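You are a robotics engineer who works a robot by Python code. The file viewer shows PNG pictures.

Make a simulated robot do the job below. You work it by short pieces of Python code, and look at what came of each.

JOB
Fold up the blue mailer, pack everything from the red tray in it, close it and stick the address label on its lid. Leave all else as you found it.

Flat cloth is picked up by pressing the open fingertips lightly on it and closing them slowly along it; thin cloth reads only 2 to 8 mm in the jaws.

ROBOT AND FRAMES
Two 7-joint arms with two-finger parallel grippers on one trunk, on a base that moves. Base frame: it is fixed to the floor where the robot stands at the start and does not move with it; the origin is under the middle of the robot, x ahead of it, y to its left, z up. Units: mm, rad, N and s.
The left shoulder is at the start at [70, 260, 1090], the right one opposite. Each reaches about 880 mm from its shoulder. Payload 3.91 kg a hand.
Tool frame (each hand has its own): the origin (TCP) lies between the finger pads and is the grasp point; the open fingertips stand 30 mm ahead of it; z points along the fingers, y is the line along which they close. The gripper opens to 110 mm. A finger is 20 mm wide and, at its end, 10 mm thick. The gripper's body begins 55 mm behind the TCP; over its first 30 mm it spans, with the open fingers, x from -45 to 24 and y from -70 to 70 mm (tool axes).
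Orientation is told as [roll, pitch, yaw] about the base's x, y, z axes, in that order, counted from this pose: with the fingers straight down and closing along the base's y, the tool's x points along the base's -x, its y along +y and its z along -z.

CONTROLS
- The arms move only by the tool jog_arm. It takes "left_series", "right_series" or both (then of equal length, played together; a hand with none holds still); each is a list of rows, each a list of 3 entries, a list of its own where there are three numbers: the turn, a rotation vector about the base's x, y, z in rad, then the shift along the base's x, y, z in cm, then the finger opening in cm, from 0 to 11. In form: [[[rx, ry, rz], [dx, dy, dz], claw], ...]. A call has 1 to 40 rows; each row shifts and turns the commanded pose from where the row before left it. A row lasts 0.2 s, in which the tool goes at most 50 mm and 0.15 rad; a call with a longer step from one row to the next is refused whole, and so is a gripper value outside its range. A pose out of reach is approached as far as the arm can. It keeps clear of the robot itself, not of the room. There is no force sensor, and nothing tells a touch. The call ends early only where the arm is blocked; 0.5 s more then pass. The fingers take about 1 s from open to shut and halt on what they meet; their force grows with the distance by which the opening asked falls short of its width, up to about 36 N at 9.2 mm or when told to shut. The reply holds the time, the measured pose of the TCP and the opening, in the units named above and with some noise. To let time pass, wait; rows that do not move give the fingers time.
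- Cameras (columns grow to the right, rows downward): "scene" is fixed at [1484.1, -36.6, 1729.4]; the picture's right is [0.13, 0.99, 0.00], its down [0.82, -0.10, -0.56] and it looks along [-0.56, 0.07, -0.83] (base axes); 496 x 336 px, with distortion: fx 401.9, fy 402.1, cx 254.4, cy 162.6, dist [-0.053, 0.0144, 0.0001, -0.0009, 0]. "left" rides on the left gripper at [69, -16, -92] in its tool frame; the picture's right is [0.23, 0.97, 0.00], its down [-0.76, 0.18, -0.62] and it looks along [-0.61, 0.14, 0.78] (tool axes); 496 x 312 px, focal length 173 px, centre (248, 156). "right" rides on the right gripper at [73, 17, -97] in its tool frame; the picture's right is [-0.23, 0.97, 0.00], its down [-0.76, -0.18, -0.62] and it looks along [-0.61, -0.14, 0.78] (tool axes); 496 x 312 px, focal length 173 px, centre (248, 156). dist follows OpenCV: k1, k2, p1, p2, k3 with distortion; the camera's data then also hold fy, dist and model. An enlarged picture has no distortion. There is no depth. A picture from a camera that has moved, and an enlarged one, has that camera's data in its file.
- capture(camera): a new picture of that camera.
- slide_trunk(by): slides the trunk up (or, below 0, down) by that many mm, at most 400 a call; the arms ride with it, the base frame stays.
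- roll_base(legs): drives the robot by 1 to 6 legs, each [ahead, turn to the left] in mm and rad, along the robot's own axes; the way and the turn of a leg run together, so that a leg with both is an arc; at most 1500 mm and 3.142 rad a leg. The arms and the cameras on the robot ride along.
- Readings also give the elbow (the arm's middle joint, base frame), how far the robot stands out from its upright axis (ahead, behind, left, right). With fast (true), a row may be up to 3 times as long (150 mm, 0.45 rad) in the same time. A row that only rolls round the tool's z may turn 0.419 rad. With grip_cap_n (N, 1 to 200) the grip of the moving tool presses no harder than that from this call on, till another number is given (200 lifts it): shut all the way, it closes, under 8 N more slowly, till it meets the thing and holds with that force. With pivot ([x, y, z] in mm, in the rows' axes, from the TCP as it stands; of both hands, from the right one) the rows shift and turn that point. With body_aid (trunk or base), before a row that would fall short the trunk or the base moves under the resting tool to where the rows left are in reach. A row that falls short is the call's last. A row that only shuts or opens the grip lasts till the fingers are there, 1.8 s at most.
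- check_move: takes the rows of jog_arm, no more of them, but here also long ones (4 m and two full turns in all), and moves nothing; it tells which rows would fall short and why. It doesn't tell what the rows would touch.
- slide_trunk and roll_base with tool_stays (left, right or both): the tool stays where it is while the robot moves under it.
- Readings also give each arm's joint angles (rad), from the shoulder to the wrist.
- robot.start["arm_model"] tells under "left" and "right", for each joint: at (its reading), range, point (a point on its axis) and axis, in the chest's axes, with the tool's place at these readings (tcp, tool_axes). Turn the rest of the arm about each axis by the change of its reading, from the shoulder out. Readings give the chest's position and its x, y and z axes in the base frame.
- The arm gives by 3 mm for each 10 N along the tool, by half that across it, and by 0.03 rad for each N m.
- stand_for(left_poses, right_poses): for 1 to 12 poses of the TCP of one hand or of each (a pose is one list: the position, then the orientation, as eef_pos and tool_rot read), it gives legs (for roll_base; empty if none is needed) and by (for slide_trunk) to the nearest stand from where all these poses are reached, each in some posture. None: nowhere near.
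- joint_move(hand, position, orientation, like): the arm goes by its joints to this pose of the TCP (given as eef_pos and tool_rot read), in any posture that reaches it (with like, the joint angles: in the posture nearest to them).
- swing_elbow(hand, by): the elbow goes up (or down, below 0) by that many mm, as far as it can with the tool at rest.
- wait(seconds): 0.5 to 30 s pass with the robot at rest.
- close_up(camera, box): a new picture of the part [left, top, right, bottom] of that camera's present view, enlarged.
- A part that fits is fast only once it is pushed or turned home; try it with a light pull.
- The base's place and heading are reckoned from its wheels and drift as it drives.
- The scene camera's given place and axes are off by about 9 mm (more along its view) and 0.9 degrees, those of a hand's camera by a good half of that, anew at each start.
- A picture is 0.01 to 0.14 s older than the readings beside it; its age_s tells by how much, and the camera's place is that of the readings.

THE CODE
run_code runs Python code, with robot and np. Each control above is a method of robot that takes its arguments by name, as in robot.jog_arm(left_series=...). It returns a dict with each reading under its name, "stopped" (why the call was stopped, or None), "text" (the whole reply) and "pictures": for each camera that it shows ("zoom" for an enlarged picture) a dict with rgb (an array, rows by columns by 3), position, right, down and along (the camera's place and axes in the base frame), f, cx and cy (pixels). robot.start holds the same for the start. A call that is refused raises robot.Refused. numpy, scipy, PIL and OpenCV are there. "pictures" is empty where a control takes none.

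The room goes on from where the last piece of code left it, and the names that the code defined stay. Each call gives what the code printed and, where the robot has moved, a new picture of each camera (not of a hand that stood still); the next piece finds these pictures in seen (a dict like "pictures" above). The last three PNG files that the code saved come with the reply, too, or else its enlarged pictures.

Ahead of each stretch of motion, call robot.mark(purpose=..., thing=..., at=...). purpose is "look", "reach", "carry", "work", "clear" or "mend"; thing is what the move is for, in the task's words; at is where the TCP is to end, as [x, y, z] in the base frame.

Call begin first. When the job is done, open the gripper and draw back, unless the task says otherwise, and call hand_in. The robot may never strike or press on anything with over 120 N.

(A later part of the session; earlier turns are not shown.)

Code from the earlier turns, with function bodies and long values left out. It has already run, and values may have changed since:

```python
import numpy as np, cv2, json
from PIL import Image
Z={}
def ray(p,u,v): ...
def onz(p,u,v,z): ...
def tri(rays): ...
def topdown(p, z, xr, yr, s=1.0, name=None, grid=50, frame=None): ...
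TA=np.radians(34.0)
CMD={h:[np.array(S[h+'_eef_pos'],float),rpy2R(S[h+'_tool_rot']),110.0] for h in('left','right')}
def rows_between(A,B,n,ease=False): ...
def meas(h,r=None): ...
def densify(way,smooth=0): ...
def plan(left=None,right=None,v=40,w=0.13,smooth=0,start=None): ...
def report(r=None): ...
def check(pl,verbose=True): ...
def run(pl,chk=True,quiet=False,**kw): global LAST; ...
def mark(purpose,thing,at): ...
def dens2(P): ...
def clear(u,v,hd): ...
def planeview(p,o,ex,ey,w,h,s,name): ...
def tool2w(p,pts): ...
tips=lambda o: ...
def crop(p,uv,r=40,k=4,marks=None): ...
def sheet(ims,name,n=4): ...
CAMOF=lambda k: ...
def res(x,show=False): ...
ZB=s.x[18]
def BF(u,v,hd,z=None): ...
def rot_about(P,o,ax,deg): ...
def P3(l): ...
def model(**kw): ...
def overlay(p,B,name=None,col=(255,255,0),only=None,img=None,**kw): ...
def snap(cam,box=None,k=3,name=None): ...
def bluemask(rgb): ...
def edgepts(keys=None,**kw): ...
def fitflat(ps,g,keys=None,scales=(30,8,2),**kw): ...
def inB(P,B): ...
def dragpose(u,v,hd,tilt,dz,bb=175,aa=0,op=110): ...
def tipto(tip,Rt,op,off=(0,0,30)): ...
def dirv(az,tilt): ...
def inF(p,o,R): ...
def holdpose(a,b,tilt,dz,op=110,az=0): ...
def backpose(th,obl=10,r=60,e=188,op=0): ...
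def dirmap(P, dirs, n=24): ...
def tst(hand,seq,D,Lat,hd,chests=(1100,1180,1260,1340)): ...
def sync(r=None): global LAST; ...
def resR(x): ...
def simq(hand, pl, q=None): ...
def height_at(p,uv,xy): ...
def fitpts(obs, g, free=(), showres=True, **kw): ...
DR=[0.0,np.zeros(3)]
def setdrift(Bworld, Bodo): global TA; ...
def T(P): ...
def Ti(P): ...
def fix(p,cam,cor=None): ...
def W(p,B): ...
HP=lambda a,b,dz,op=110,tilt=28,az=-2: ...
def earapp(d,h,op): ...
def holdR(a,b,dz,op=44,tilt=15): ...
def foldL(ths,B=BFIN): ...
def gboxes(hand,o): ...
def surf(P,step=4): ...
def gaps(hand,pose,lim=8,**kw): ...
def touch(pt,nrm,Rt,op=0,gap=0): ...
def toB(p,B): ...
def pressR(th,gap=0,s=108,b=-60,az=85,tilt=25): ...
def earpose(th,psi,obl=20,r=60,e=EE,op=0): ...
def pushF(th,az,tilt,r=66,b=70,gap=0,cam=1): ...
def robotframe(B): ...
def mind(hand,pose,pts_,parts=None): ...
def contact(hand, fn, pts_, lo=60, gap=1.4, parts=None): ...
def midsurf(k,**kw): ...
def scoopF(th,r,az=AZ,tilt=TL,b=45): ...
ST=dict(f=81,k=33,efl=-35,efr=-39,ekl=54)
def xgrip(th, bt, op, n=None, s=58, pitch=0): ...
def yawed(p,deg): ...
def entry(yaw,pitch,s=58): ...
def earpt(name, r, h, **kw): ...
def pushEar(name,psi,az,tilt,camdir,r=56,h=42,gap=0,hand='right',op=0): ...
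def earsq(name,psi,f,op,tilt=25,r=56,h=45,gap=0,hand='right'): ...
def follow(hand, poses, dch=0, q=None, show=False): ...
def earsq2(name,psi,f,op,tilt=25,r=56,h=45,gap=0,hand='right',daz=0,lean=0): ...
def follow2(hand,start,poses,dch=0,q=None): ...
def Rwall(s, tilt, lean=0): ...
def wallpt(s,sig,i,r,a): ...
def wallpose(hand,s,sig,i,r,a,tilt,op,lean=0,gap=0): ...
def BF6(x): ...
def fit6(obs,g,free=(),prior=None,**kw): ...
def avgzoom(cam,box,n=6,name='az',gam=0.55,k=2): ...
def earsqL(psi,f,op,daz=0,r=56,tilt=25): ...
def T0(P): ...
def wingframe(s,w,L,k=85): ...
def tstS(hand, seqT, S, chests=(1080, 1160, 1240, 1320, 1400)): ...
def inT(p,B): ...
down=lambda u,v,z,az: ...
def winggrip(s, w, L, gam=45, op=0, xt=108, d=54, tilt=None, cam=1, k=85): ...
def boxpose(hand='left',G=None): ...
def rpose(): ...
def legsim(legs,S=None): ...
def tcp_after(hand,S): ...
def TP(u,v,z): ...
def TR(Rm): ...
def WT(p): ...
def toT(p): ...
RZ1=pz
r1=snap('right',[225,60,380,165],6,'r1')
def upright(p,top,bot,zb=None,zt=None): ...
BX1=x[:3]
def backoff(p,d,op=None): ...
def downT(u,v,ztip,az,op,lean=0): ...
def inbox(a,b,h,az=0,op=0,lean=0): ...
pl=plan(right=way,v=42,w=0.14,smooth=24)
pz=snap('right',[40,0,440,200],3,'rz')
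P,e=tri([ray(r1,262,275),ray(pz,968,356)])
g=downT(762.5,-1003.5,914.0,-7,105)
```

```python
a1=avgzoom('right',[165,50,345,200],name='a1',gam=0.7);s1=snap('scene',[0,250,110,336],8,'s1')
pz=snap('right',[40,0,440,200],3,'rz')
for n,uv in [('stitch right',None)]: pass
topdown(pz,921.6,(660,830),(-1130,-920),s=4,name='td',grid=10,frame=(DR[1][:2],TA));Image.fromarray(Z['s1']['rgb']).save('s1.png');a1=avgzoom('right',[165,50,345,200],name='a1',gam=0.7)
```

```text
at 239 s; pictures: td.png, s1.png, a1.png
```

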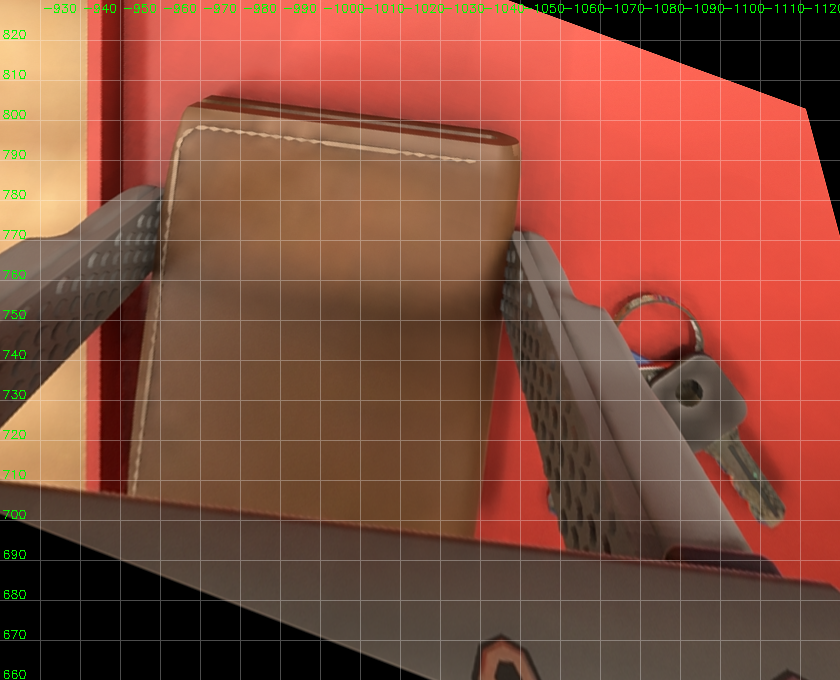

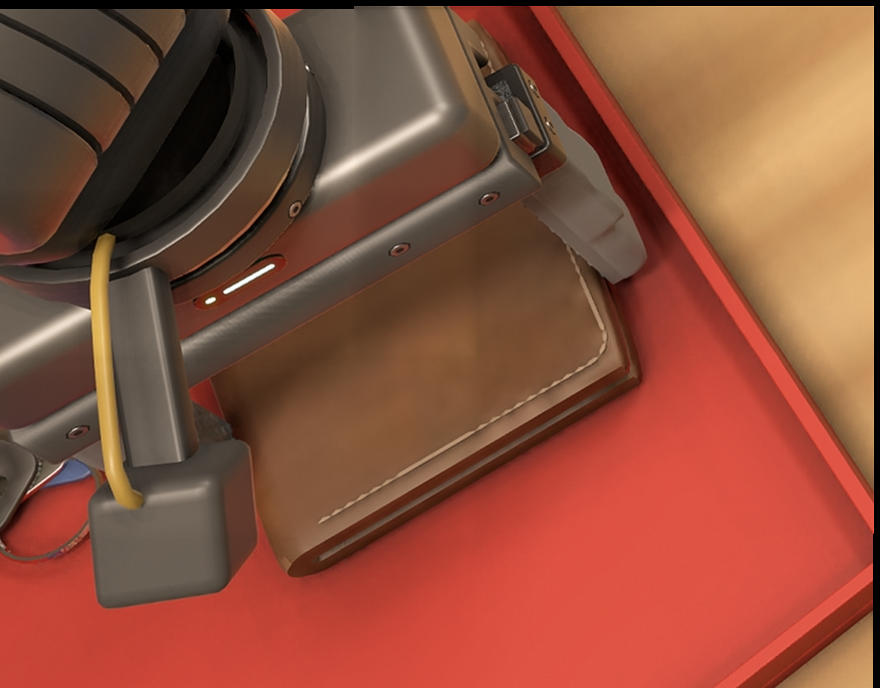

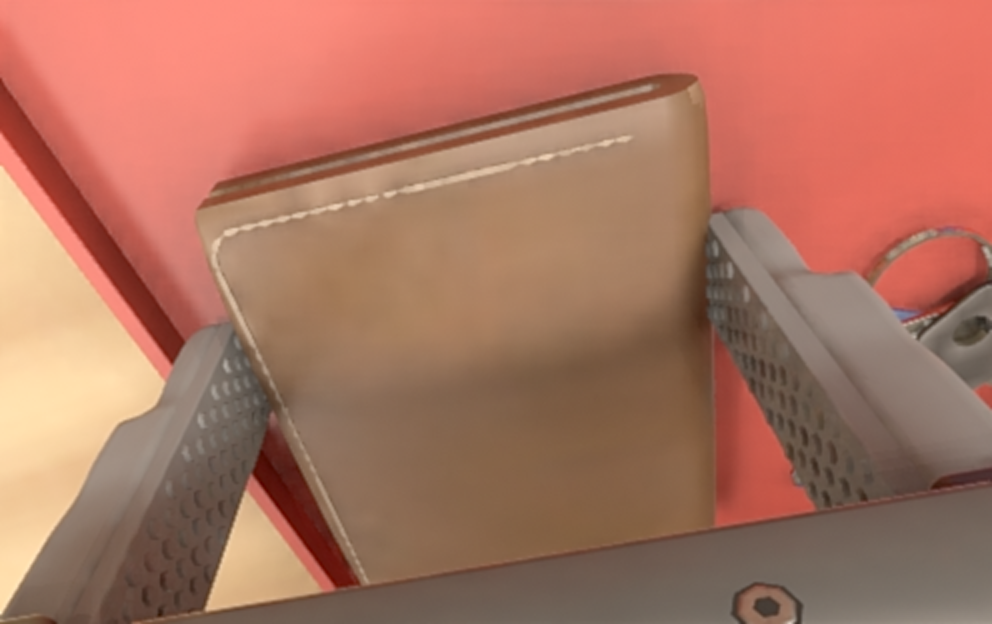

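```python
g0=downT(762.5,-1003.5,914.5,-7,95);g=downT(762.5,-1003.5,905.0,-7,95)
mark('mend','wallet, a deeper grip',g[0])
run({'right':[g0]},chk=False,quiet=True)
run({'right':rows_between(g0,g,2)},chk=False,quiet=True);print(toT(meas('right'))[0],meas('right')[2])
run({'right':[[g[0],g[1],0]]},chk=False);print(toT(meas('right'))[0])
```

```text
[  763.61636308 -1001.97813249   936.7       ] 95.2
  left [ 769.6 -701.5 1154.3] err [ 1.6 -0.3  0.8] rot err [-0.001  0.001 -0.001] open 32.9 q [ 1.98  0.59 -2.06  1.21 -0.77  1.03 -2.06] elb [  716. -1045.  1360.]
  right [1257.6 -378.8  936.7] err [0.6 2.  1.7] rot err [-0.    -0.002  0.001] open 88.4 q [ 1.71  0.48 -2.15  1.04 -1.18  0.36  0.7 ] elb [1417. -543. 1272.]
  t 241.8 chest [1299.3, -1117.9, 1239.2] stopped None
[  764.08871599 -1002.17018127   936.7       ]
at 242 s; pictures: scene, right
```

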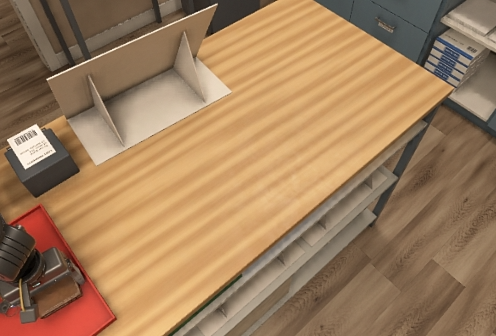

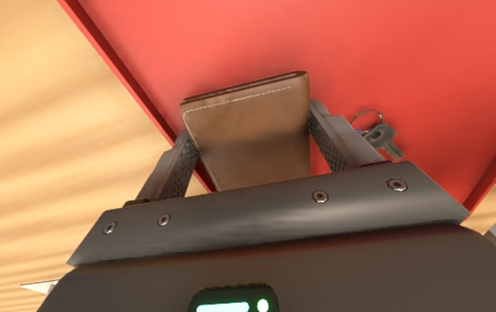

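```python
way=[downT(762,-1008,935,-7,0),downT(722,-1075,1000,-4,0),inbox(-2,-215,112,az=-90),inbox(0,-78,110,az=-90),inbox(0,-71,92,az=-90)]
pl=plan(right=way,v=40,smooth=30)
for p in pl['right']: q=toB(p,BX1);q[2]=88;print((q[0]+q[1][:,2]*30).round(0),gaps('right',q,20,**ST))
mark('carry','wallet, into the blue mailer',pl['right'][-1][0])
run(pl)
pz=snap('right',[60,0,440,220],2,'rz');lz=snap('left',[220,0,350,150],6,'lz');print(toB(meas('right'),BX1)[0])
```

```text
[  98. -355.   21.] 
[  77. -343.   51.] 
[  52. -328.   76.] 
[  29. -306.   96.] 
[  16. -271.  104.] 
[   4. -235.  109.] 
[  -1. -197.  112.] 
[  -1. -159.  111.] 
[  -1. -120.  111.] 
[ -0. -82. 106.] 
[ -0. -71.  92.] 
  left [ 767.6 -701.3 1154.2] err [-0.4 -0.1  0.7] rot err [-0.003  0.002 -0.001] open 32.9 q [ 1.98  0.59 -2.06  1.21 -0.77  1.03 -2.06] elb [  716. -1045.  1360.]
  right [1074.9 -620.5 1026.2] err [0.1 0.8 1.3] rot err [-0.004  0.002 -0.002] open 88.0 q [ 1.92  0.15 -1.99  1.6  -1.2   0.34  1.44] elb [1306. -599. 1361.]
  t 244.5 chest [1299.1, -1116.2, 1240.8] stopped None
[  0.65830764 -71.50901407 123.31859121]
at 245 s; pictures: scene, right, rz.png, lz.png
```

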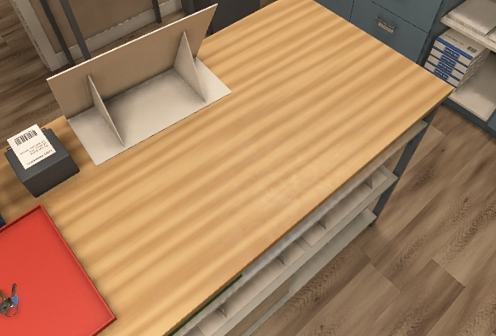

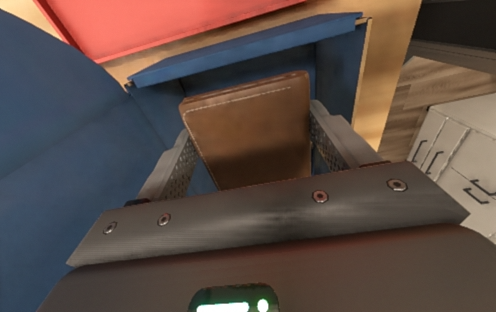

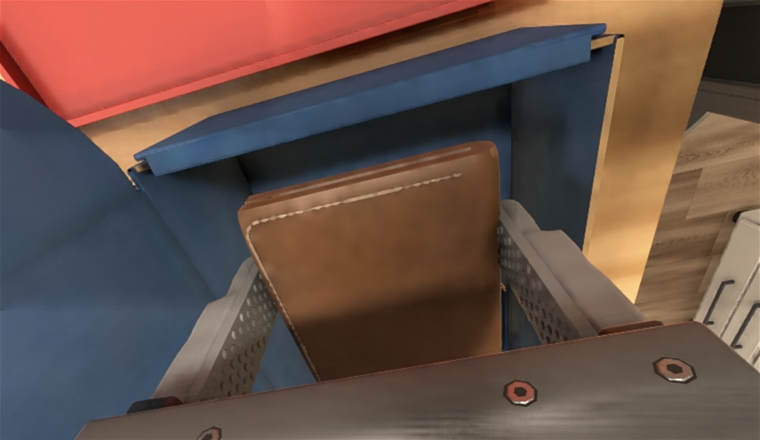

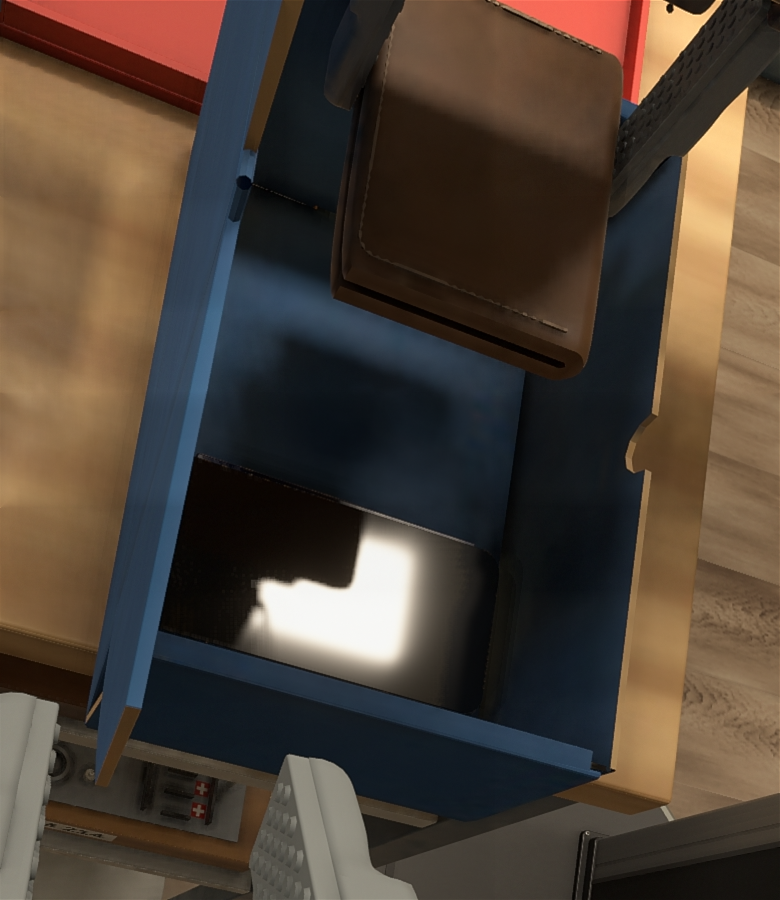

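```python
zt=meas('right')[0][2]-30
print('wallet right end',[inB(onz(pz,*uv,zt+z),BX1).round(1) for uv,z in[((248,197),-3),((487,143),4),((240,209),10)]])
print('wall inner top',[inB(onz(pz,*uv,ZB+83),BX1).round(1) for uv in[(156,175),(589,61)]],'outer',[inB(onz(pz,*uv,ZB+83),BX1).round(1) for uv in[(134,154),(606,25)]])
print('wallet left end',[inB(onz(lz,*uv,zt-3),BX1).round(1) for uv in[(335,300),(560,379)]],'phone edge',[inB(onz(lz,*uv,ZB+14),BX1).round(1) for uv in[(200,456),(472,545)]])
```

```text
wallet right end [array([  44. , -105.8,   90.3]), array([ -42.2, -106. ,   97.3]), array([  42.9, -106.3,  103.3])]
wall inner top [array([  77. , -119.7,   83. ]), array([ -78.4, -118.8,   83. ])] outer [array([  80.1, -128.1,   83. ]), array([ -82.1, -127. ,   83. ])]
wallet left end [array([37.6,  0.4, 90.3]), array([-46.2,  -1.4,  90.3])] phone edge [array([57.4, 17.6, 14. ]), array([-61.7,  18.2,  14. ])]
at 245 s; pictures: none, as the robot has not moved
```

```python
pl=plan(right=[inbox(0,-73,70,az=-90),inbox(0,-73.5,4.5,az=-90)],v=28)
mark('carry','wallet, into the blue mailer',pl['right'][-1][0])
run(pl,chk=False,quiet=True);print(toB(meas('right'),BX1)[0])
o1=inbox(0,-73.5,4.5,az=-90,op=102)
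mark('clear','wallet',o1[0])
run({'right':[o1]},chk=False,quiet=True)
KY=(718,-1091,0)
way=[inbox(0,-75,70,az=-90,op=102),inbox(0,-100,112,az=-90,op=96),inbox(4,-170,108,az=-90,op=80),downT(KY[0]-12,KY[1],965,0,66),downT(KY[0],KY[1],926,0,64)]
pl=plan(right=way,v=42,smooth=24)
for p in pl['right']: q=toB(p,BX1);print((q[0]+q[1][:,2]*30).round(0),gaps('right',q,14,**ST))
mark('reach','keys',pl['right'][-1][0])
run(pl)
pz=snap('right',[140,20,360,190],4,'rz')
topdown(pz,907,(660,770),(-1150,-1030),s=6,name='td',grid=10,frame=(DR[1][:2],TA));print(toT(meas('right'))[0])
```

```text
[  0.29202174 -74.61800661  36.11859121]
[  0. -74.  24.] 
[  0. -77.  63.] 
[  0. -93.  98.] 
[   2. -129.  110.] 
[   4. -168.  107.] 
[   7. -205.   96.] 
[   9. -242.   82.] 
[  12. -279.   69.] 
[  13. -305.   42.] 
[  13. -311.   23.] 
  left [ 767.4 -701.5 1154.3] err [-0.6 -0.3  0.8] rot err [-0.003  0.002 -0.001] open 32.9 q [ 1.98  0.59 -2.06  1.21 -0.77  1.03 -2.06] elb [  716. -1045.  1360.]
  right [1269.6 -478.1  954.5] err [ 1.5  0.2 -1.5] rot err [ 0.002  0.001 -0.002] open 63.6 q [ 1.86  0.63 -2.19  1.65 -1.11  0.2   0.99] elb [1478. -542. 1317.]
  t 249.3 chest [1299.0, -1116.3, 1240.7] stopped None
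[  719.38861168 -1091.6486182    954.5       ]
at 249 s; pictures: scene, right, rz.png, td.png
```

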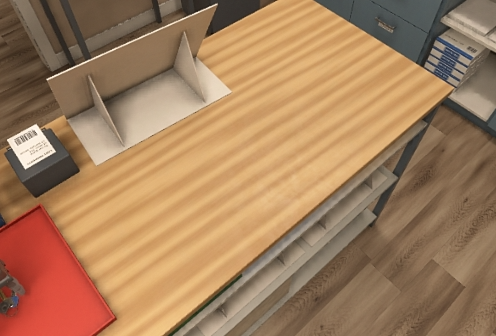

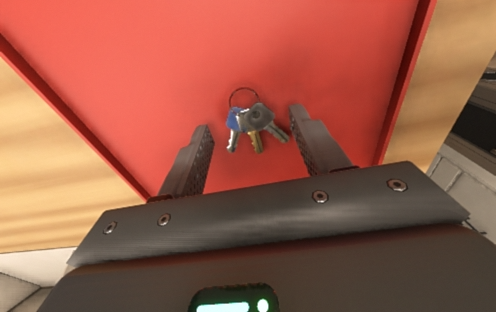

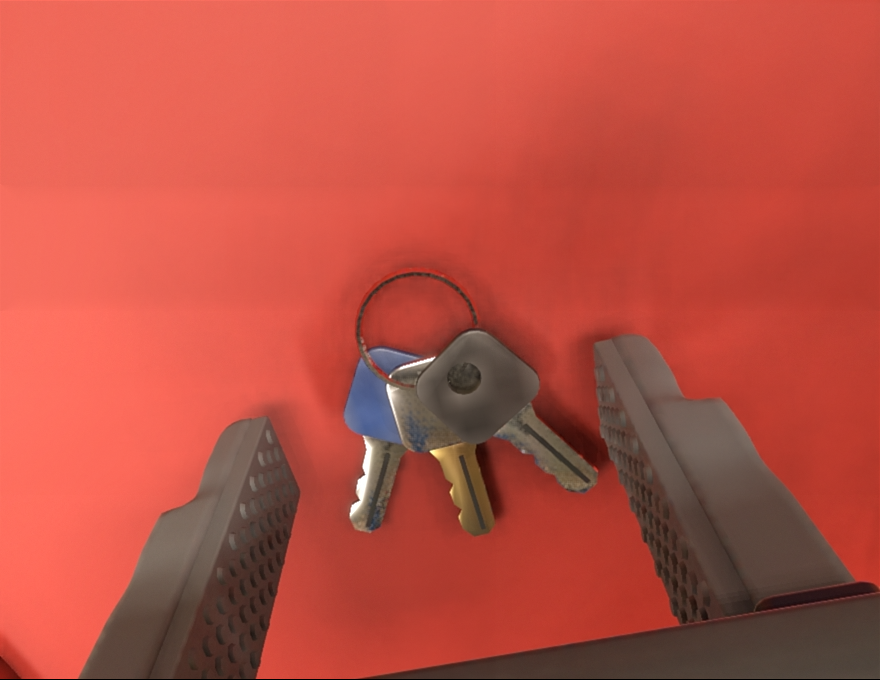

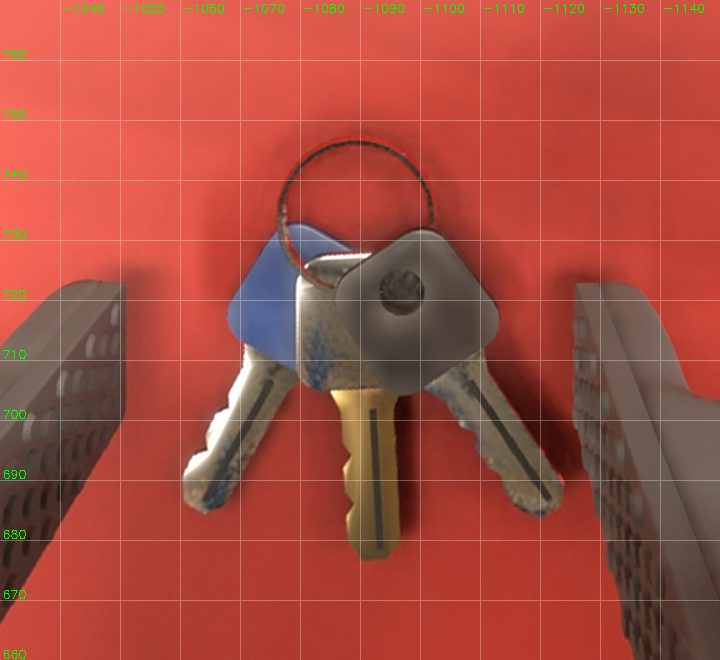

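```python
g=downT(714.5,-1090.5,902.0,0,58)
mark('reach','keys',g[0])
run(plan(right=[g],v=12),chk=False,quiet=True);print(toT(meas('right'))[0],meas('right')[2])
run({'right':[[g[0],g[1],0]]},chk=False,grip_cap_n=16);print(toT(meas('right'))[0])
a1=avgzoom('right',[185,70,315,170],name='a1',gam=0.8)
```

```text
[  714.27938349 -1090.31228469   935.7       ] 57.8
  left [ 768.8 -702.6 1154.3] err [ 0.8 -1.4  0.8] rot err [-0.     0.002  0.001] open 32.9 q [ 1.98  0.59 -2.06  1.21 -0.77  1.03 -2.06] elb [  716. -1045.  1360.]
  right [1264.4 -480.9  936.1] err [-0.5 -1.1  4.1] rot err [0. 0. 0.] open 49.7 q [ 1.82  0.61 -2.19  1.62 -1.09  0.18  0.99] elb [1471. -543. 1301.]
  t 251.8 chest [1299.4, -1118.7, 1241.1] stopped None
[  713.50638364 -1091.1200416    936.1       ]
at 252 s; pictures: scene, right, a1.png
```

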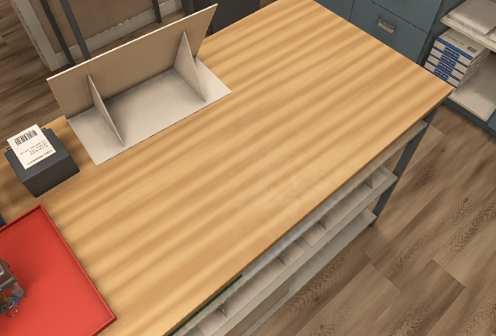

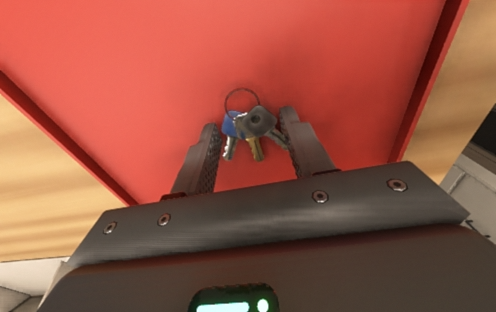

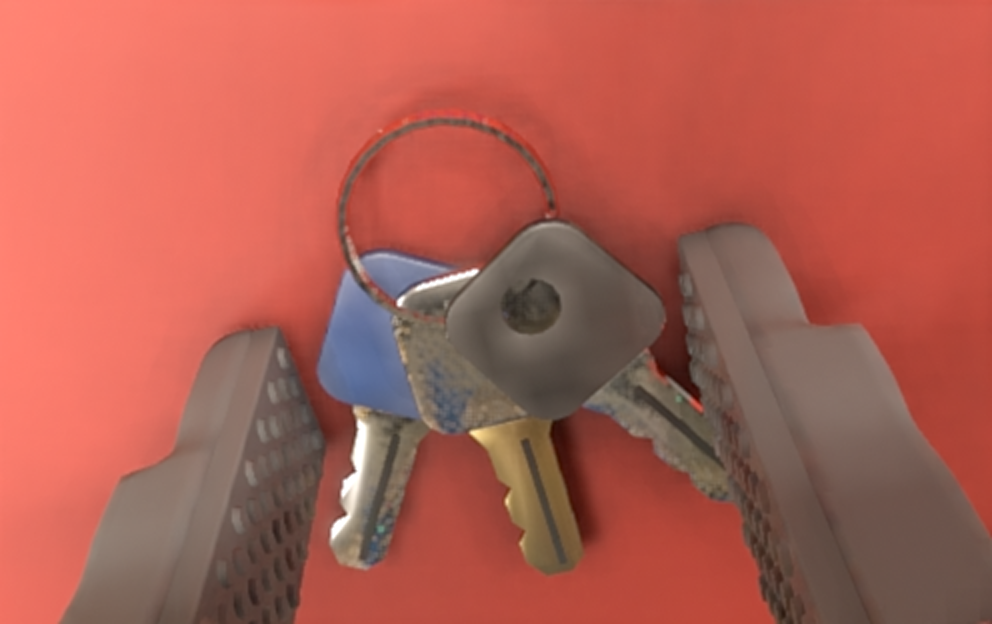

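```python
g=downT(712,-1091,928,0,0)
mark('carry','keys, into the blue mailer',g[0])
run(plan(right=[g],v=14),chk=False);a1=avgzoom('right',[185,70,315,170],name='a1',gam=0.8)
```

```text
left [ 768.4 -701.7 1153.9] err [ 0.4 -0.5  0.4] rot err [-0.003  0.002 -0.001] open 32.9 q [ 1.98  0.59 -2.06  1.21 -0.77  1.03 -2.06] elb [  716. -1045.  1360.]
  right [1263.4 -481.6  957.7] err [ 0.3  0.  -0.3] rot err [-0.002 -0.002  0.001] open 49.7 q [ 1.87  0.61 -2.2   1.65 -1.11  0.21  1.01] elb [1473. -546. 1316.]
  t 252.8 chest [1298.0, -1116.0, 1241.0] stopped None
at 253 s; pictures: scene, right, a1.png
```

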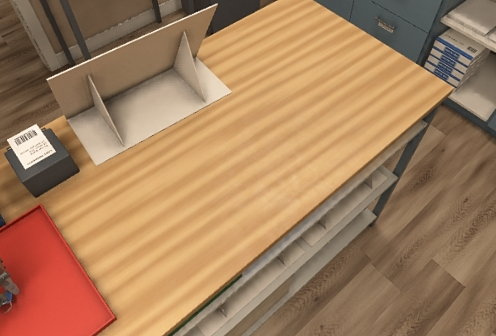

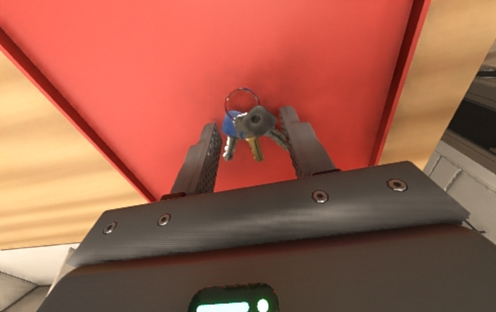

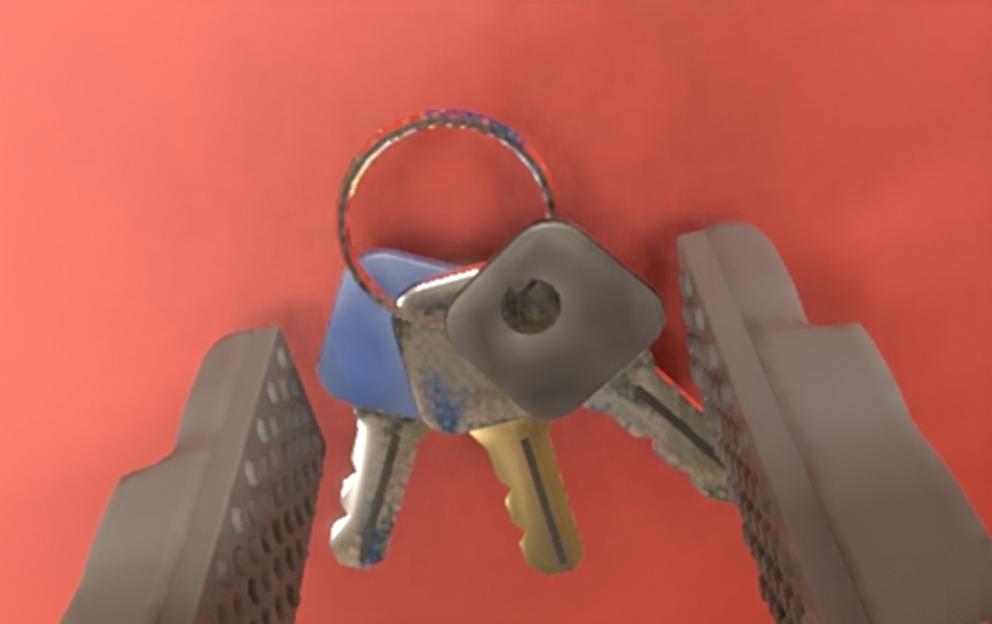

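```python
way=[downT(680,-1096,995,0,0),inbox(0,-170,110,az=-90),inbox(0,-66,108,az=-90),inbox(0,-57,70,az=-90),inbox(0,-57,25,az=-90)]
pl=plan(right=way,v=38,smooth=30)
for p in pl['right']: q=toB(p,BX1);q[2]=50;print((q[0]+q[1][:,2]*30).round(0),gaps('right',q,14,**ST))
mark('carry','keys, into the blue mailer',pl['right'][-1][0])
run(pl,quiet=True);print(toB(meas('right'),BX1)[0])
o1=inbox(0,-57,25,az=-90,op=64)
mark('clear','keys',o1[0])
run({'right':[o1]},chk=False,quiet=True,grip_cap_n=200)
wgR=winggrip(-1,0,0,45);preR=backoff(wgR,68,34);print(preR[0],preR[1].round(2))
cr=toB(o1,BX1);up=[cr[0]+np.array([-4,-4,85]),cr[1],56]
mids=rows_between(up,preR,3)
wayR=[up,[np.array([-5,-150,175.]),mids[0][1],44],[np.array([25,-225,225.]),mids[1][1],36],preR]
for p in densify([cr]+wayR,20)[::14]: print((p[0]+p[1][:,2]*30).round(0),p[1][:,0].round(2),gaps('right',p,20,**ST))
print(follow2('right',CMD['right'],[W(p,BX1) for p in wayR]))
```

```text
[  12. -297.   41.] 
[  10. -282.   73.] 
[   7. -255.   94.] 
[   4. -220.  101.] 
[   1. -185.  107.] 
[   0. -150.  109.] 
[   0. -115.  109.] 
[ -0. -80. 105.] 
[  0. -60.  78.] 
[ -0. -57.  43.] 
[ -0. -57.  25.] 
[ -0.54650534 -58.03799236  53.71859121]
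[ 101.63927387 -229.31118318  250.57117834] [[ 0.06  1.   -0.06]
 [ 0.71 -0.    0.71]
 [ 0.7  -0.09 -0.7 ]]
[ -0. -57.  25.] [-0. -1.  0.] 
[ -1. -58.  53.] [ 0. -1.  0.] 
[ -3. -60.  80.] [ 0. -1.  0.] 
[ -4. -63. 105.] [ 0. -1.  0.] 
[ -3. -72. 114.] [ 0.12 -0.99 -0.  ] 
[ -1. -83. 119.] [ 0.25 -0.97  0.  ] 
[  0. -95. 124.] [ 0.37 -0.93  0.01] 
[   1. -106.  129.] [ 0.48 -0.88  0.03] 
[   2. -117.  134.] [ 0.59 -0.81  0.05] 
[   3. -128.  139.] [ 0.68 -0.72  0.08] 
[   4. -138.  145.] [ 0.77 -0.63  0.12] 
[   7. -148.  151.] [ 0.83 -0.53  0.16] 
[  11. -157.  158.] [ 0.89 -0.42  0.2 ] 
[  15. -165.  165.] [ 0.92 -0.3   0.25] 
[  20. -174.  173.] [ 0.94 -0.19  0.3 ] 
[  23. -183.  180.] [ 0.94 -0.07  0.35] 
[  27. -191.  187.] [0.92 0.05 0.4 ] 
[  30. -200.  195.] [0.88 0.16 0.44] 
[  35. -207.  201.] [0.83 0.27 0.49] 
[  43. -208.  206.] [0.76 0.37 0.53] 
[  53. -207.  210.] [0.68 0.46 0.58] 
[  62. -207.  214.] [0.58 0.54 0.61] 
[  70. -207.  217.] [0.47 0.6  0.64] 
[  79. -207.  221.] [0.36 0.65 0.67] 
[  88. -207.  225.] [0.23 0.69 0.69] 
[  97. -208.  228.] [0.11 0.7  0.7 ] 
(np.float64(0.0), np.float64(0.24), np.int64(5), array([ 2.05,  0.59, -2.28,  1.21, -0.5 ,  1.12, -1.93]), array([1475., -562., 1371.]))
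at 256 s; pictures: scene, right
```

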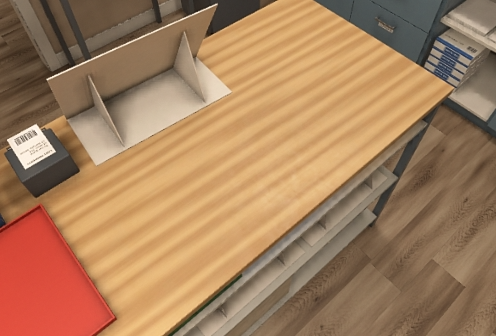

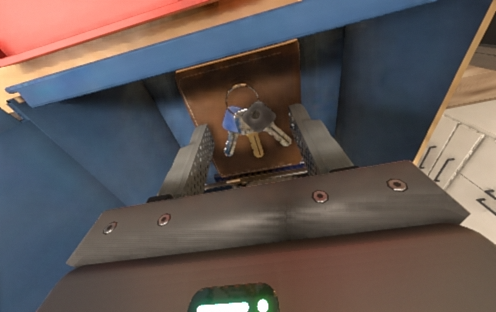

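```python
pl=plan(right=[W(p,BX1) for p in wayR],v=42,w=0.145,smooth=20);print(len(pl['right']))
mark('reach','right wing of the lid of the blue mailer',pl['right'][-1][0])
run(pl)
pz=snap('right',[140,0,320,160],5,'rz');lz=snap('left',[200,0,350,160],6,'lz')
overlay(pz,BF(*BX1),'rz_o',**ST);None
```

```text
25
  left [ 768.1 -703.5 1155. ] err [ 0.1 -2.3  1.5] rot err [-0.002  0.003  0.001] open 32.9 q [ 1.98  0.59 -2.06  1.21 -0.77  1.03 -2.06] elb [  715. -1044.  1357.]
  right [1151.7 -449.7 1153.3] err [ 0.3 -0.2 -0.2] rot err [-0.002 -0.003  0.002] open 34.0 q [ 2.05  0.58 -2.3   1.21 -0.47  1.13 -1.91] elb [1474. -561. 1371.]
  t 261.6 chest [1299.0, -1117.3, 1237.9] stopped None
at 262 s; pictures: scene, right, rz.png, lz.png, rz_o.png
```

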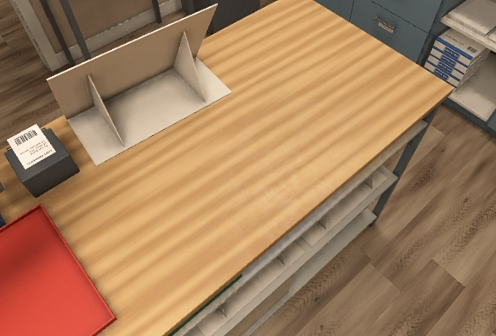

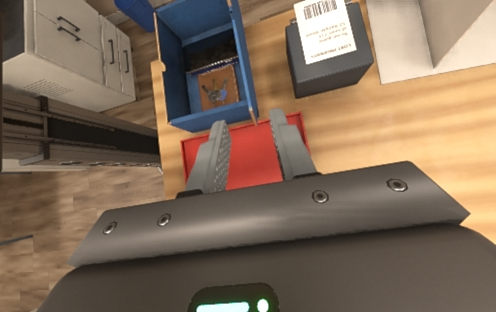

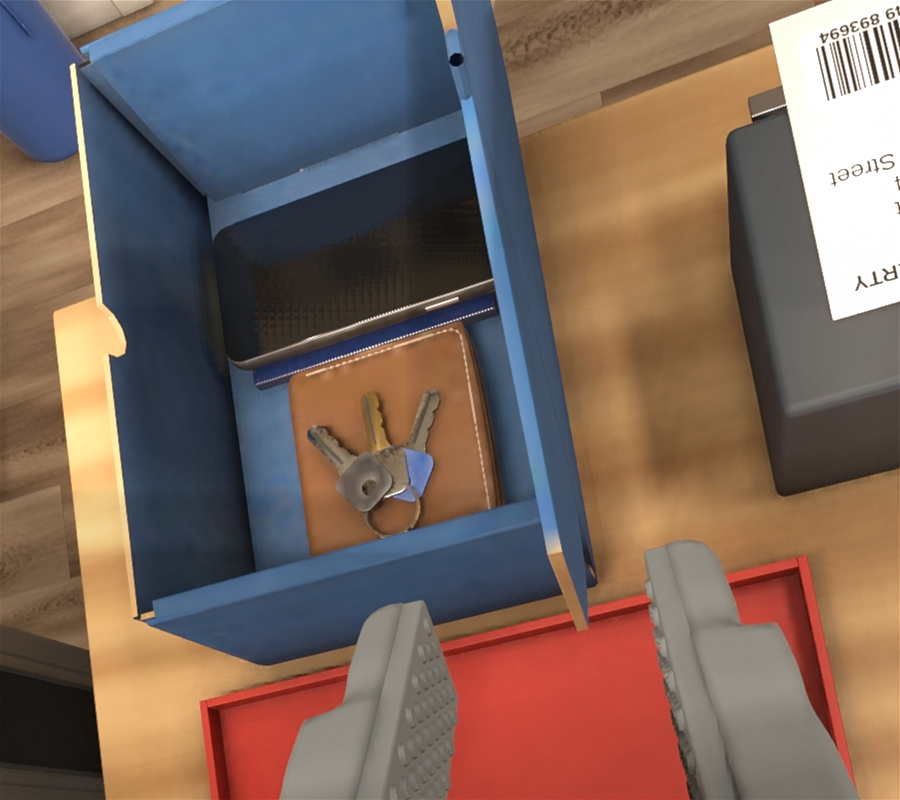

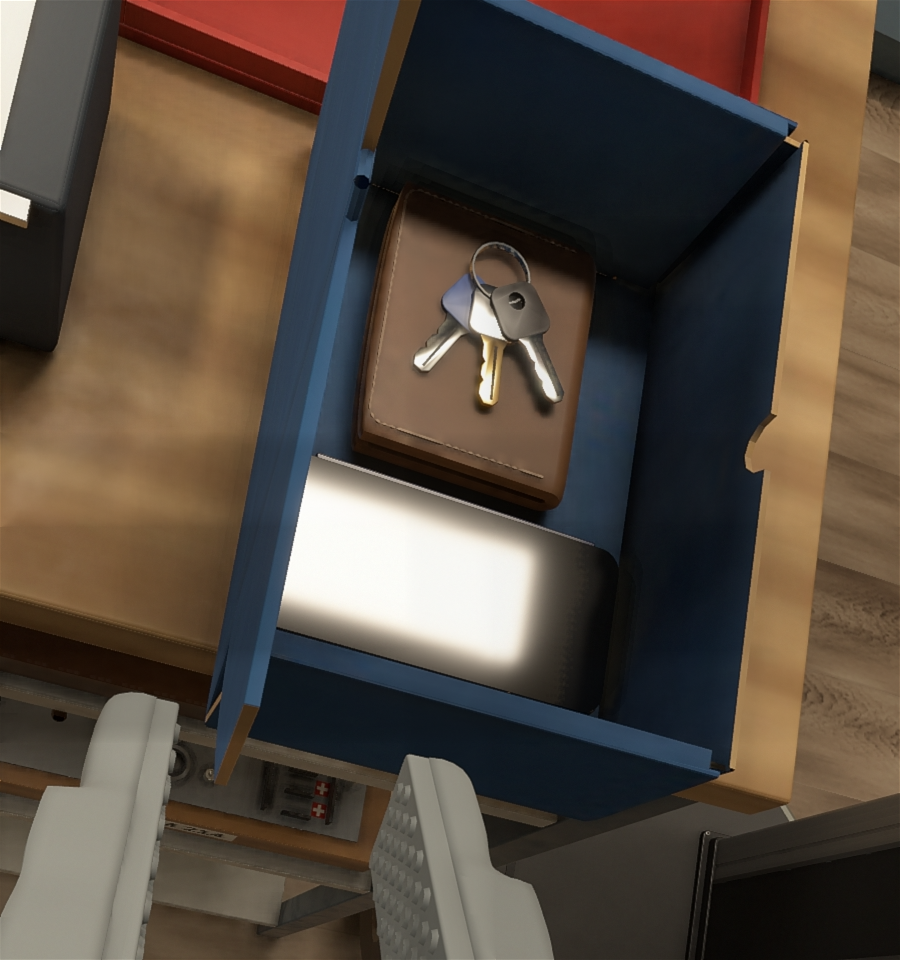

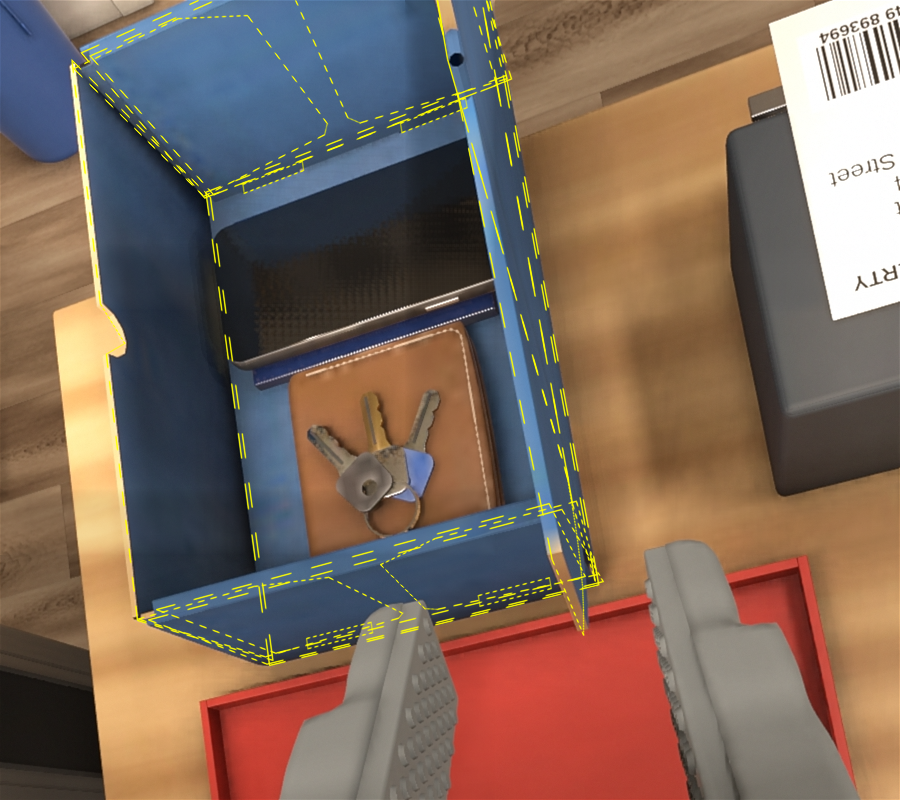

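```python
obs=[(pz,('front',2),(76,67)),(pz,('front',6),(138,618)),(pz,('wr',7),(551,549)),(pz,('wr',6),(579,628)),(pz,(-83,-126.9,-2.8),(268,664)),(pz,('front',3),(100,305)),(pz,('front',5),(110,353)),
(lz,('front',2),(727,769)),(lz,('front',6),(802,143)),(lz,('wl',7),(256,707)),(lz,('wl',6),(224,784)),(lz,('front',3),(763,472)),(lz,('front',5),(771,414))]
x=fitpts(obs,BX1,free=('f','k'),**ST);BX2=x[:3];ST.update(f=x[3],k=x[4]);K0=x[4]
WF=[(0,0,K0),(25,0,K0),(50,0,K0),(75,0,K0),(100,0,K0)];WD=[(100,7,88),(100,20,90),(100,34,90),(100,47,90)]
def wg_(s,w,L,k,op=0): return winggrip(s,w,L,45-(k-K0+L),op=op,k=k)
for w,L,k in WF+WD:
    kw={**ST,'wl':w,'wr':w,'lid':L,'k':k};pL=wg_(1,w,L,k,3);pR=wg_(-1,w,L,k,3)
    print(w,L,k,pL[0].round(0),pL[1][:,2].round(2),'L:',gaps('left',pL,14,**kw),'R:',gaps('right',pR,14,**kw))
for s,h in((1,'left'),(-1,'right')): print(follow2(h,CMD[h],[W(wg_(s,*a),BX2) for a in WF+WD]))
plA=plan(left=[W(wg_(1,0,0,K0,30),BX2)],right=[W(wg_(-1,0,0,K0,30),BX2)],v=20)
st={h:[p[-1][0],p[-1][1],0] for h,p in plA.items()}
plF=plan(left=[W(wg_(1,*a),BX2) for a in WF[1:]],right=[W(wg_(-1,*a),BX2) for a in WF[1:]],w=0.12,start=st)
plD=plan(left=[W(wg_(1,*a),BX2) for a in WD],right=[W(wg_(-1,*a),BX2) for a in WD],v=16,start={h:p[-1] for h,p in plF.items()})
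check({h:plA[h]+plF[h]+plD[h] for h in plA})
```

```text
fit [  404.4 -1102.3    89.7    83.4    85.2] {'f': np.float64(83.4), 'k': np.float64(85.2)} res [ -4. -13.  -2.  -5.  -1.  -1.   4.  -2.   2.  -0.   0.  -8.  -4.  -6.
   4.  -1.   4.  -6.   4.  -5.  -1.  -2.   3.  -5.   2.  -3.]
0 0 85.20597912988026 [ 97. 181. 203.] [-0.06 -0.71 -0.7 ] L: tip+/wl 1, fin+/wl 1, tip-/wl 1, fin-/wl 1 R: tip+/wr 1, fin+/wr 1, tip-/wr 1, fin-/wr 1
25 0 85.20597912988026 [ 69. 174. 205.] [ 0.24 -0.64 -0.73] L: tip+/wl 1, fin+/wl 1, tip-/wl 1, fin-/wl 1 R: tip+/wr 1, fin+/wr 1, tip-/wr 1, fin-/wr 1
50 0 85.20597912988026 [ 46. 156. 207.] [ 0.48 -0.45 -0.75] L: tip+/wl 1, fin+/wl 1, tip-/wl 1, fin-/wl 1 R: tip+/wr 1, fin+/wr 1, tip-/wr 1, fin-/wr 1
75 0 85.20597912988026 [ 34. 130. 208.] [ 0.62 -0.18 -0.76] L: tip+/wl 1, fin+/wl 1, tip-/wl 2, fin-/wl 2 R: tip+/wr 2, fin+/wr 2, tip-/wr 1, fin-/wr 1
100 0 85.20597912988026 [ 33. 102. 208.] [ 0.63  0.12 -0.76] L: tip+/wl 1, fin+/wl 1, tip-/wl 1, fin-/wl 2 R: tip+/wr 1, fin+/wr 2, tip-/wr 1, fin-/wr 1
100 7 88 [ 10. 102. 199.] [ 0.64  0.1  -0.76] L: tip+/wl 1, fin+/wl 1, tip-/wl 1, fin-/wl 2 R: tip+/wr 1, fin+/wr 2, tip-/wr 1, fin-/wr 1
100 20 90 [-17. 103. 180.] [ 0.64  0.06 -0.77] L: cam/flap 13, tip+/wl 2, fin+/wl 1, tip-/wl 1, fin-/wl 1 R: cam/flap 13, tip+/wr 1, fin+/wr 1, tip-/wr 2, fin-/wr 1
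100 34 90 [-35. 103. 156.] [ 0.64  0.02 -0.76] L: cam/flap 5, tip+/wl 1, fin+/wl 1, tip-/wl 1, fin-/wl 1 R: cam/flap 5, tip+/wr 1, fin+/wr 1, tip-/wr 1, fin-/wr 1
100 47 90 [-46. 104. 131.] [ 0.65 -0.02 -0.76] L: rail/flap 9, house/flap 1, flange/flap -3, stalk/flap 12, tip+/wl 1, fin+/wl 1, tip-/wl 1, fin-/wl 1 R: rail/flap 9, house/flap 1, flange/flap -3, stalk/flap 12, tip+/wr 1, fin+/wr 1, tip-/wr 1, fin-/wr 1
(np.float64(0.0), np.float64(0.03), np.int64(5), array([ 1.95,  0.09, -1.99,  2.29, -1.43, -0.55,  0.83]), array([ 845., -903., 1367.]))
(np.float64(0.0), np.float64(0.19), np.int64(4), array([ 2.07,  0.07, -2.17,  2.32, -1.22, -0.57,  0.81]), array([1294., -630., 1404.]))
check(30 rows): every row is in reach
at 262 s; pictures: scene
```

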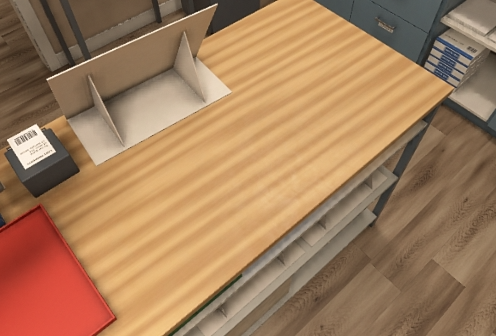

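```python
BX2=np.array([405.5,-1102.8,89.75])
WD=[(100,7,88),(100,20,90),(100,33,90),(100,45,90)]
def wg_(s,w,L,k,op=0): return winggrip(s,w,L,45-(k-K0+L)*0.92,op=op,k=k,xt=114,d=59)
for w,L,k in WD:
    kw={**ST,'wl':w,'wr':w,'lid':L,'k':k};print(w,L,k,gaps('left',wg_(1,w,L,k,3),14,**kw))
plA=plan(left=[W(wg_(1,0,0,K0,28),BX2)],right=[W(wg_(-1,0,0,K0,28),BX2)],v=20)
st={h:[p[-1][0],p[-1][1],0] for h,p in plA.items()}
plF=plan(left=[W(wg_(1,*a),BX2) for a in WF[1:]],right=[W(wg_(-1,*a),BX2) for a in WF[1:]],w=0.12,start=st)
plD=plan(left=[W(wg_(1,*a),BX2) for a in WD],right=[W(wg_(-1,*a),BX2) for a in WD],v=16,start={h:p[-1] for h,p in plF.items()})
if check({h:plA[h]+plF[h]+plD[h] for h in plA}):
    mark('reach','wings of the lid of the blue mailer',plA['right'][-1][0])
    run(plA,chk=False,quiet=True)
    run({h:[st[h]] for h in st},chk=False,grip_cap_n=5)
```

```text
100 7 88 tip+/wl 1, fin+/wl 1, tip-/wl 1, fin-/wl 1
100 20 90 tip+/wl 2, fin+/wl 2, tip-/wl 1, fin-/wl 1
100 33 90 cam/flap 10, tip+/wl 2, fin+/wl 2, tip-/wl 1, fin-/wl 1
100 45 90 flange/flap 11, cam/flap 7, tip+/wl 1, fin+/wl 1, tip-/wl 2, fin-/wl 2
check(30 rows): every row is in reach
  left [ 804.6 -682.4 1113.2] err [-0.1 -1.5  1.6] rot err [ 0.003 -0.002  0.002] open 2.4 q [ 1.88  0.58 -1.98  1.29 -0.72  0.88 -2.  ] elb [  718. -1034.  1325.]
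  right [1116.8 -476.5 1111.3] err [ 0.4  0.6 -0.3] rot err [ 0.002 -0.    -0.002] open 3.0 q [ 1.97  0.57 -2.23  1.3  -0.44  0.97 -1.86] elb [1462. -555. 1350.]
  t 266.0 chest [1299.8, -1116.1, 1237.8] stopped None
at 266 s; pictures: scene, right, left
```

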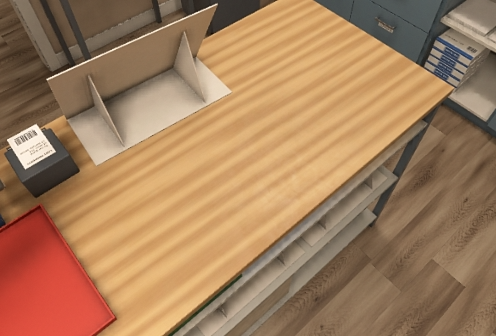

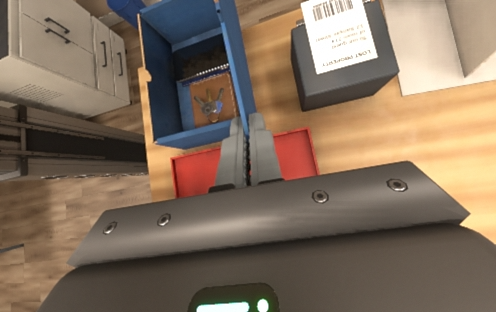

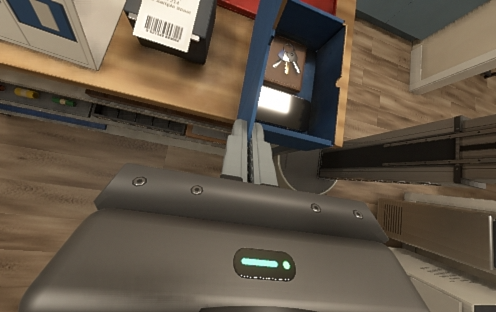

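```python
mark('work','fold the wings of the lid of the blue mailer in',plF['right'][-1][0])
run(plF,chk=False)
kw={**ST,'wl':100,'wr':100}
pz=snap('right',[0,0,496,240],2,'rz');lz=snap('left',[0,0,496,240],2,'lz')
overlay(pz,BF(*BX2),'rz',**kw);overlay(lz,BF(*BX2),'lz',**kw);None
```

```text
left [ 914.8 -690.7 1118.9] err [0.8 0.9 1.5] rot err [0.002 0.004 0.002] open 3.0 q [ 2.18  0.05 -2.07  1.96 -1.26 -0.22  0.46] elb [ 875. -932. 1445.]
  right [1083.2 -580.4 1117.9] err [0.7 1.  0.5] rot err [ 0.003  0.004 -0.002] open 3.1 q [ 2.2   0.1  -2.11  2.   -1.22 -0.24  0.44] elb [1317. -649. 1450.]
  t 269.7 chest [1299.4, -1117.4, 1240.1] stopped None
at 270 s; pictures: scene, right, left, rz.png, lz.png
```

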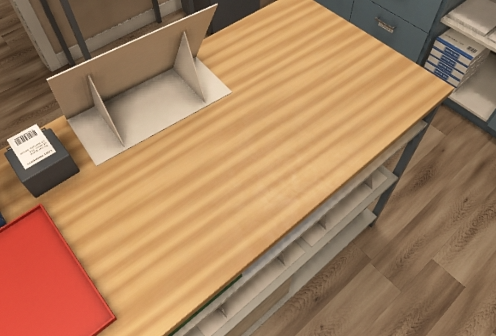

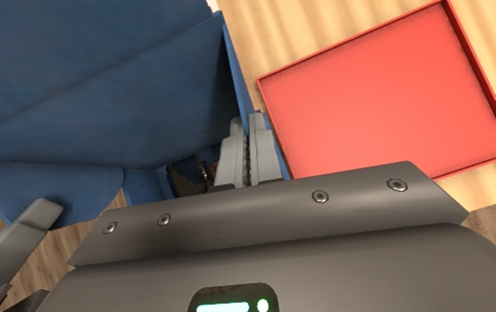

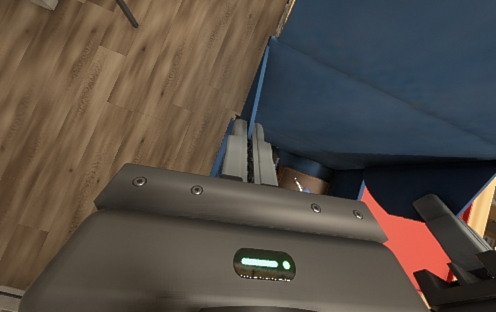

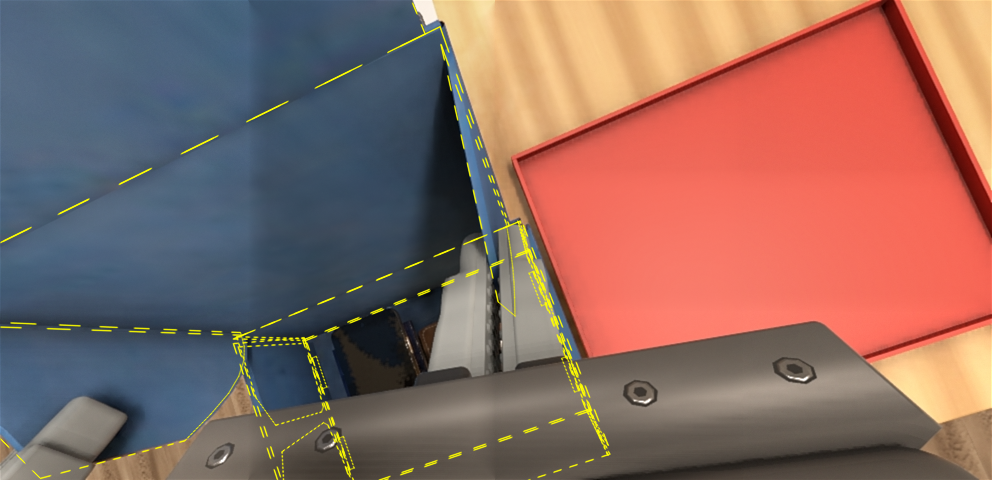

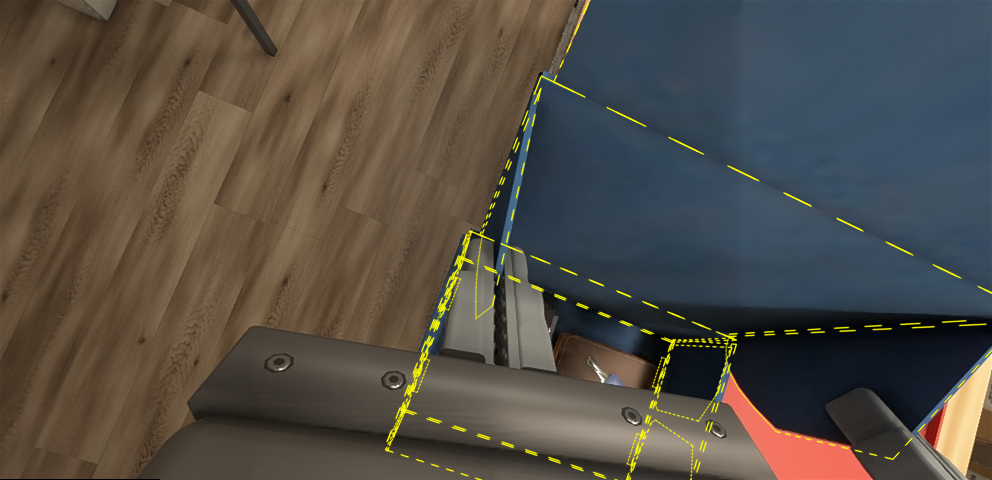

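```python
n=len(plD['left']);h1=n//2+1;print(n,[toB(p,BX2)[0].round(0) for p in plD['left']])
mark('work','lower the lid of the blue mailer with its wings inside the side walls',plD['right'][h1-1][0])
run({h:p[:h1] for h,p in plD.items()},chk=False,grip_cap_n=3.5)
kw={**ST,'wl':100,'wr':100,'k':90,'lid':26}
pz=snap('right',[0,0,496,240],2,'rz');lz=snap('left',[0,0,496,240],2,'lz')
overlay(pz,BF(*BX2),'rz',**kw);overlay(lz,BF(*BX2),'lz',**kw);None
```

```text
9 [array([ 22., 101., 212.]), array([  8., 101., 206.]), array([ -4., 101., 198.]), array([-16., 102., 189.]), array([-27., 102., 180.]), array([-36., 102., 168.]), array([-44., 102., 155.]), array([-50., 103., 142.]), array([-53., 103., 135.])]
  left [ 942.7 -739.9 1084.1] err [-0.8 -1.1  1.7] rot err [ 0.004  0.004 -0.001] open 3.1 q [ 2.19 -0.01 -2.12  2.22 -1.24 -0.39  0.8 ] elb [ 895. -916. 1448.]
  right [1116.1 -626.2 1083.9] err [2.2 1.2 1.5] rot err [0.    0.002 0.001] open 2.9 q [ 2.18  0.06 -2.12  2.26 -1.26 -0.42  0.76] elb [1303. -646. 1444.]
  t 271.3 chest [1299.8, -1117.6, 1239.7] stopped None
at 271 s; pictures: scene, right, left, rz.png, lz.png
```

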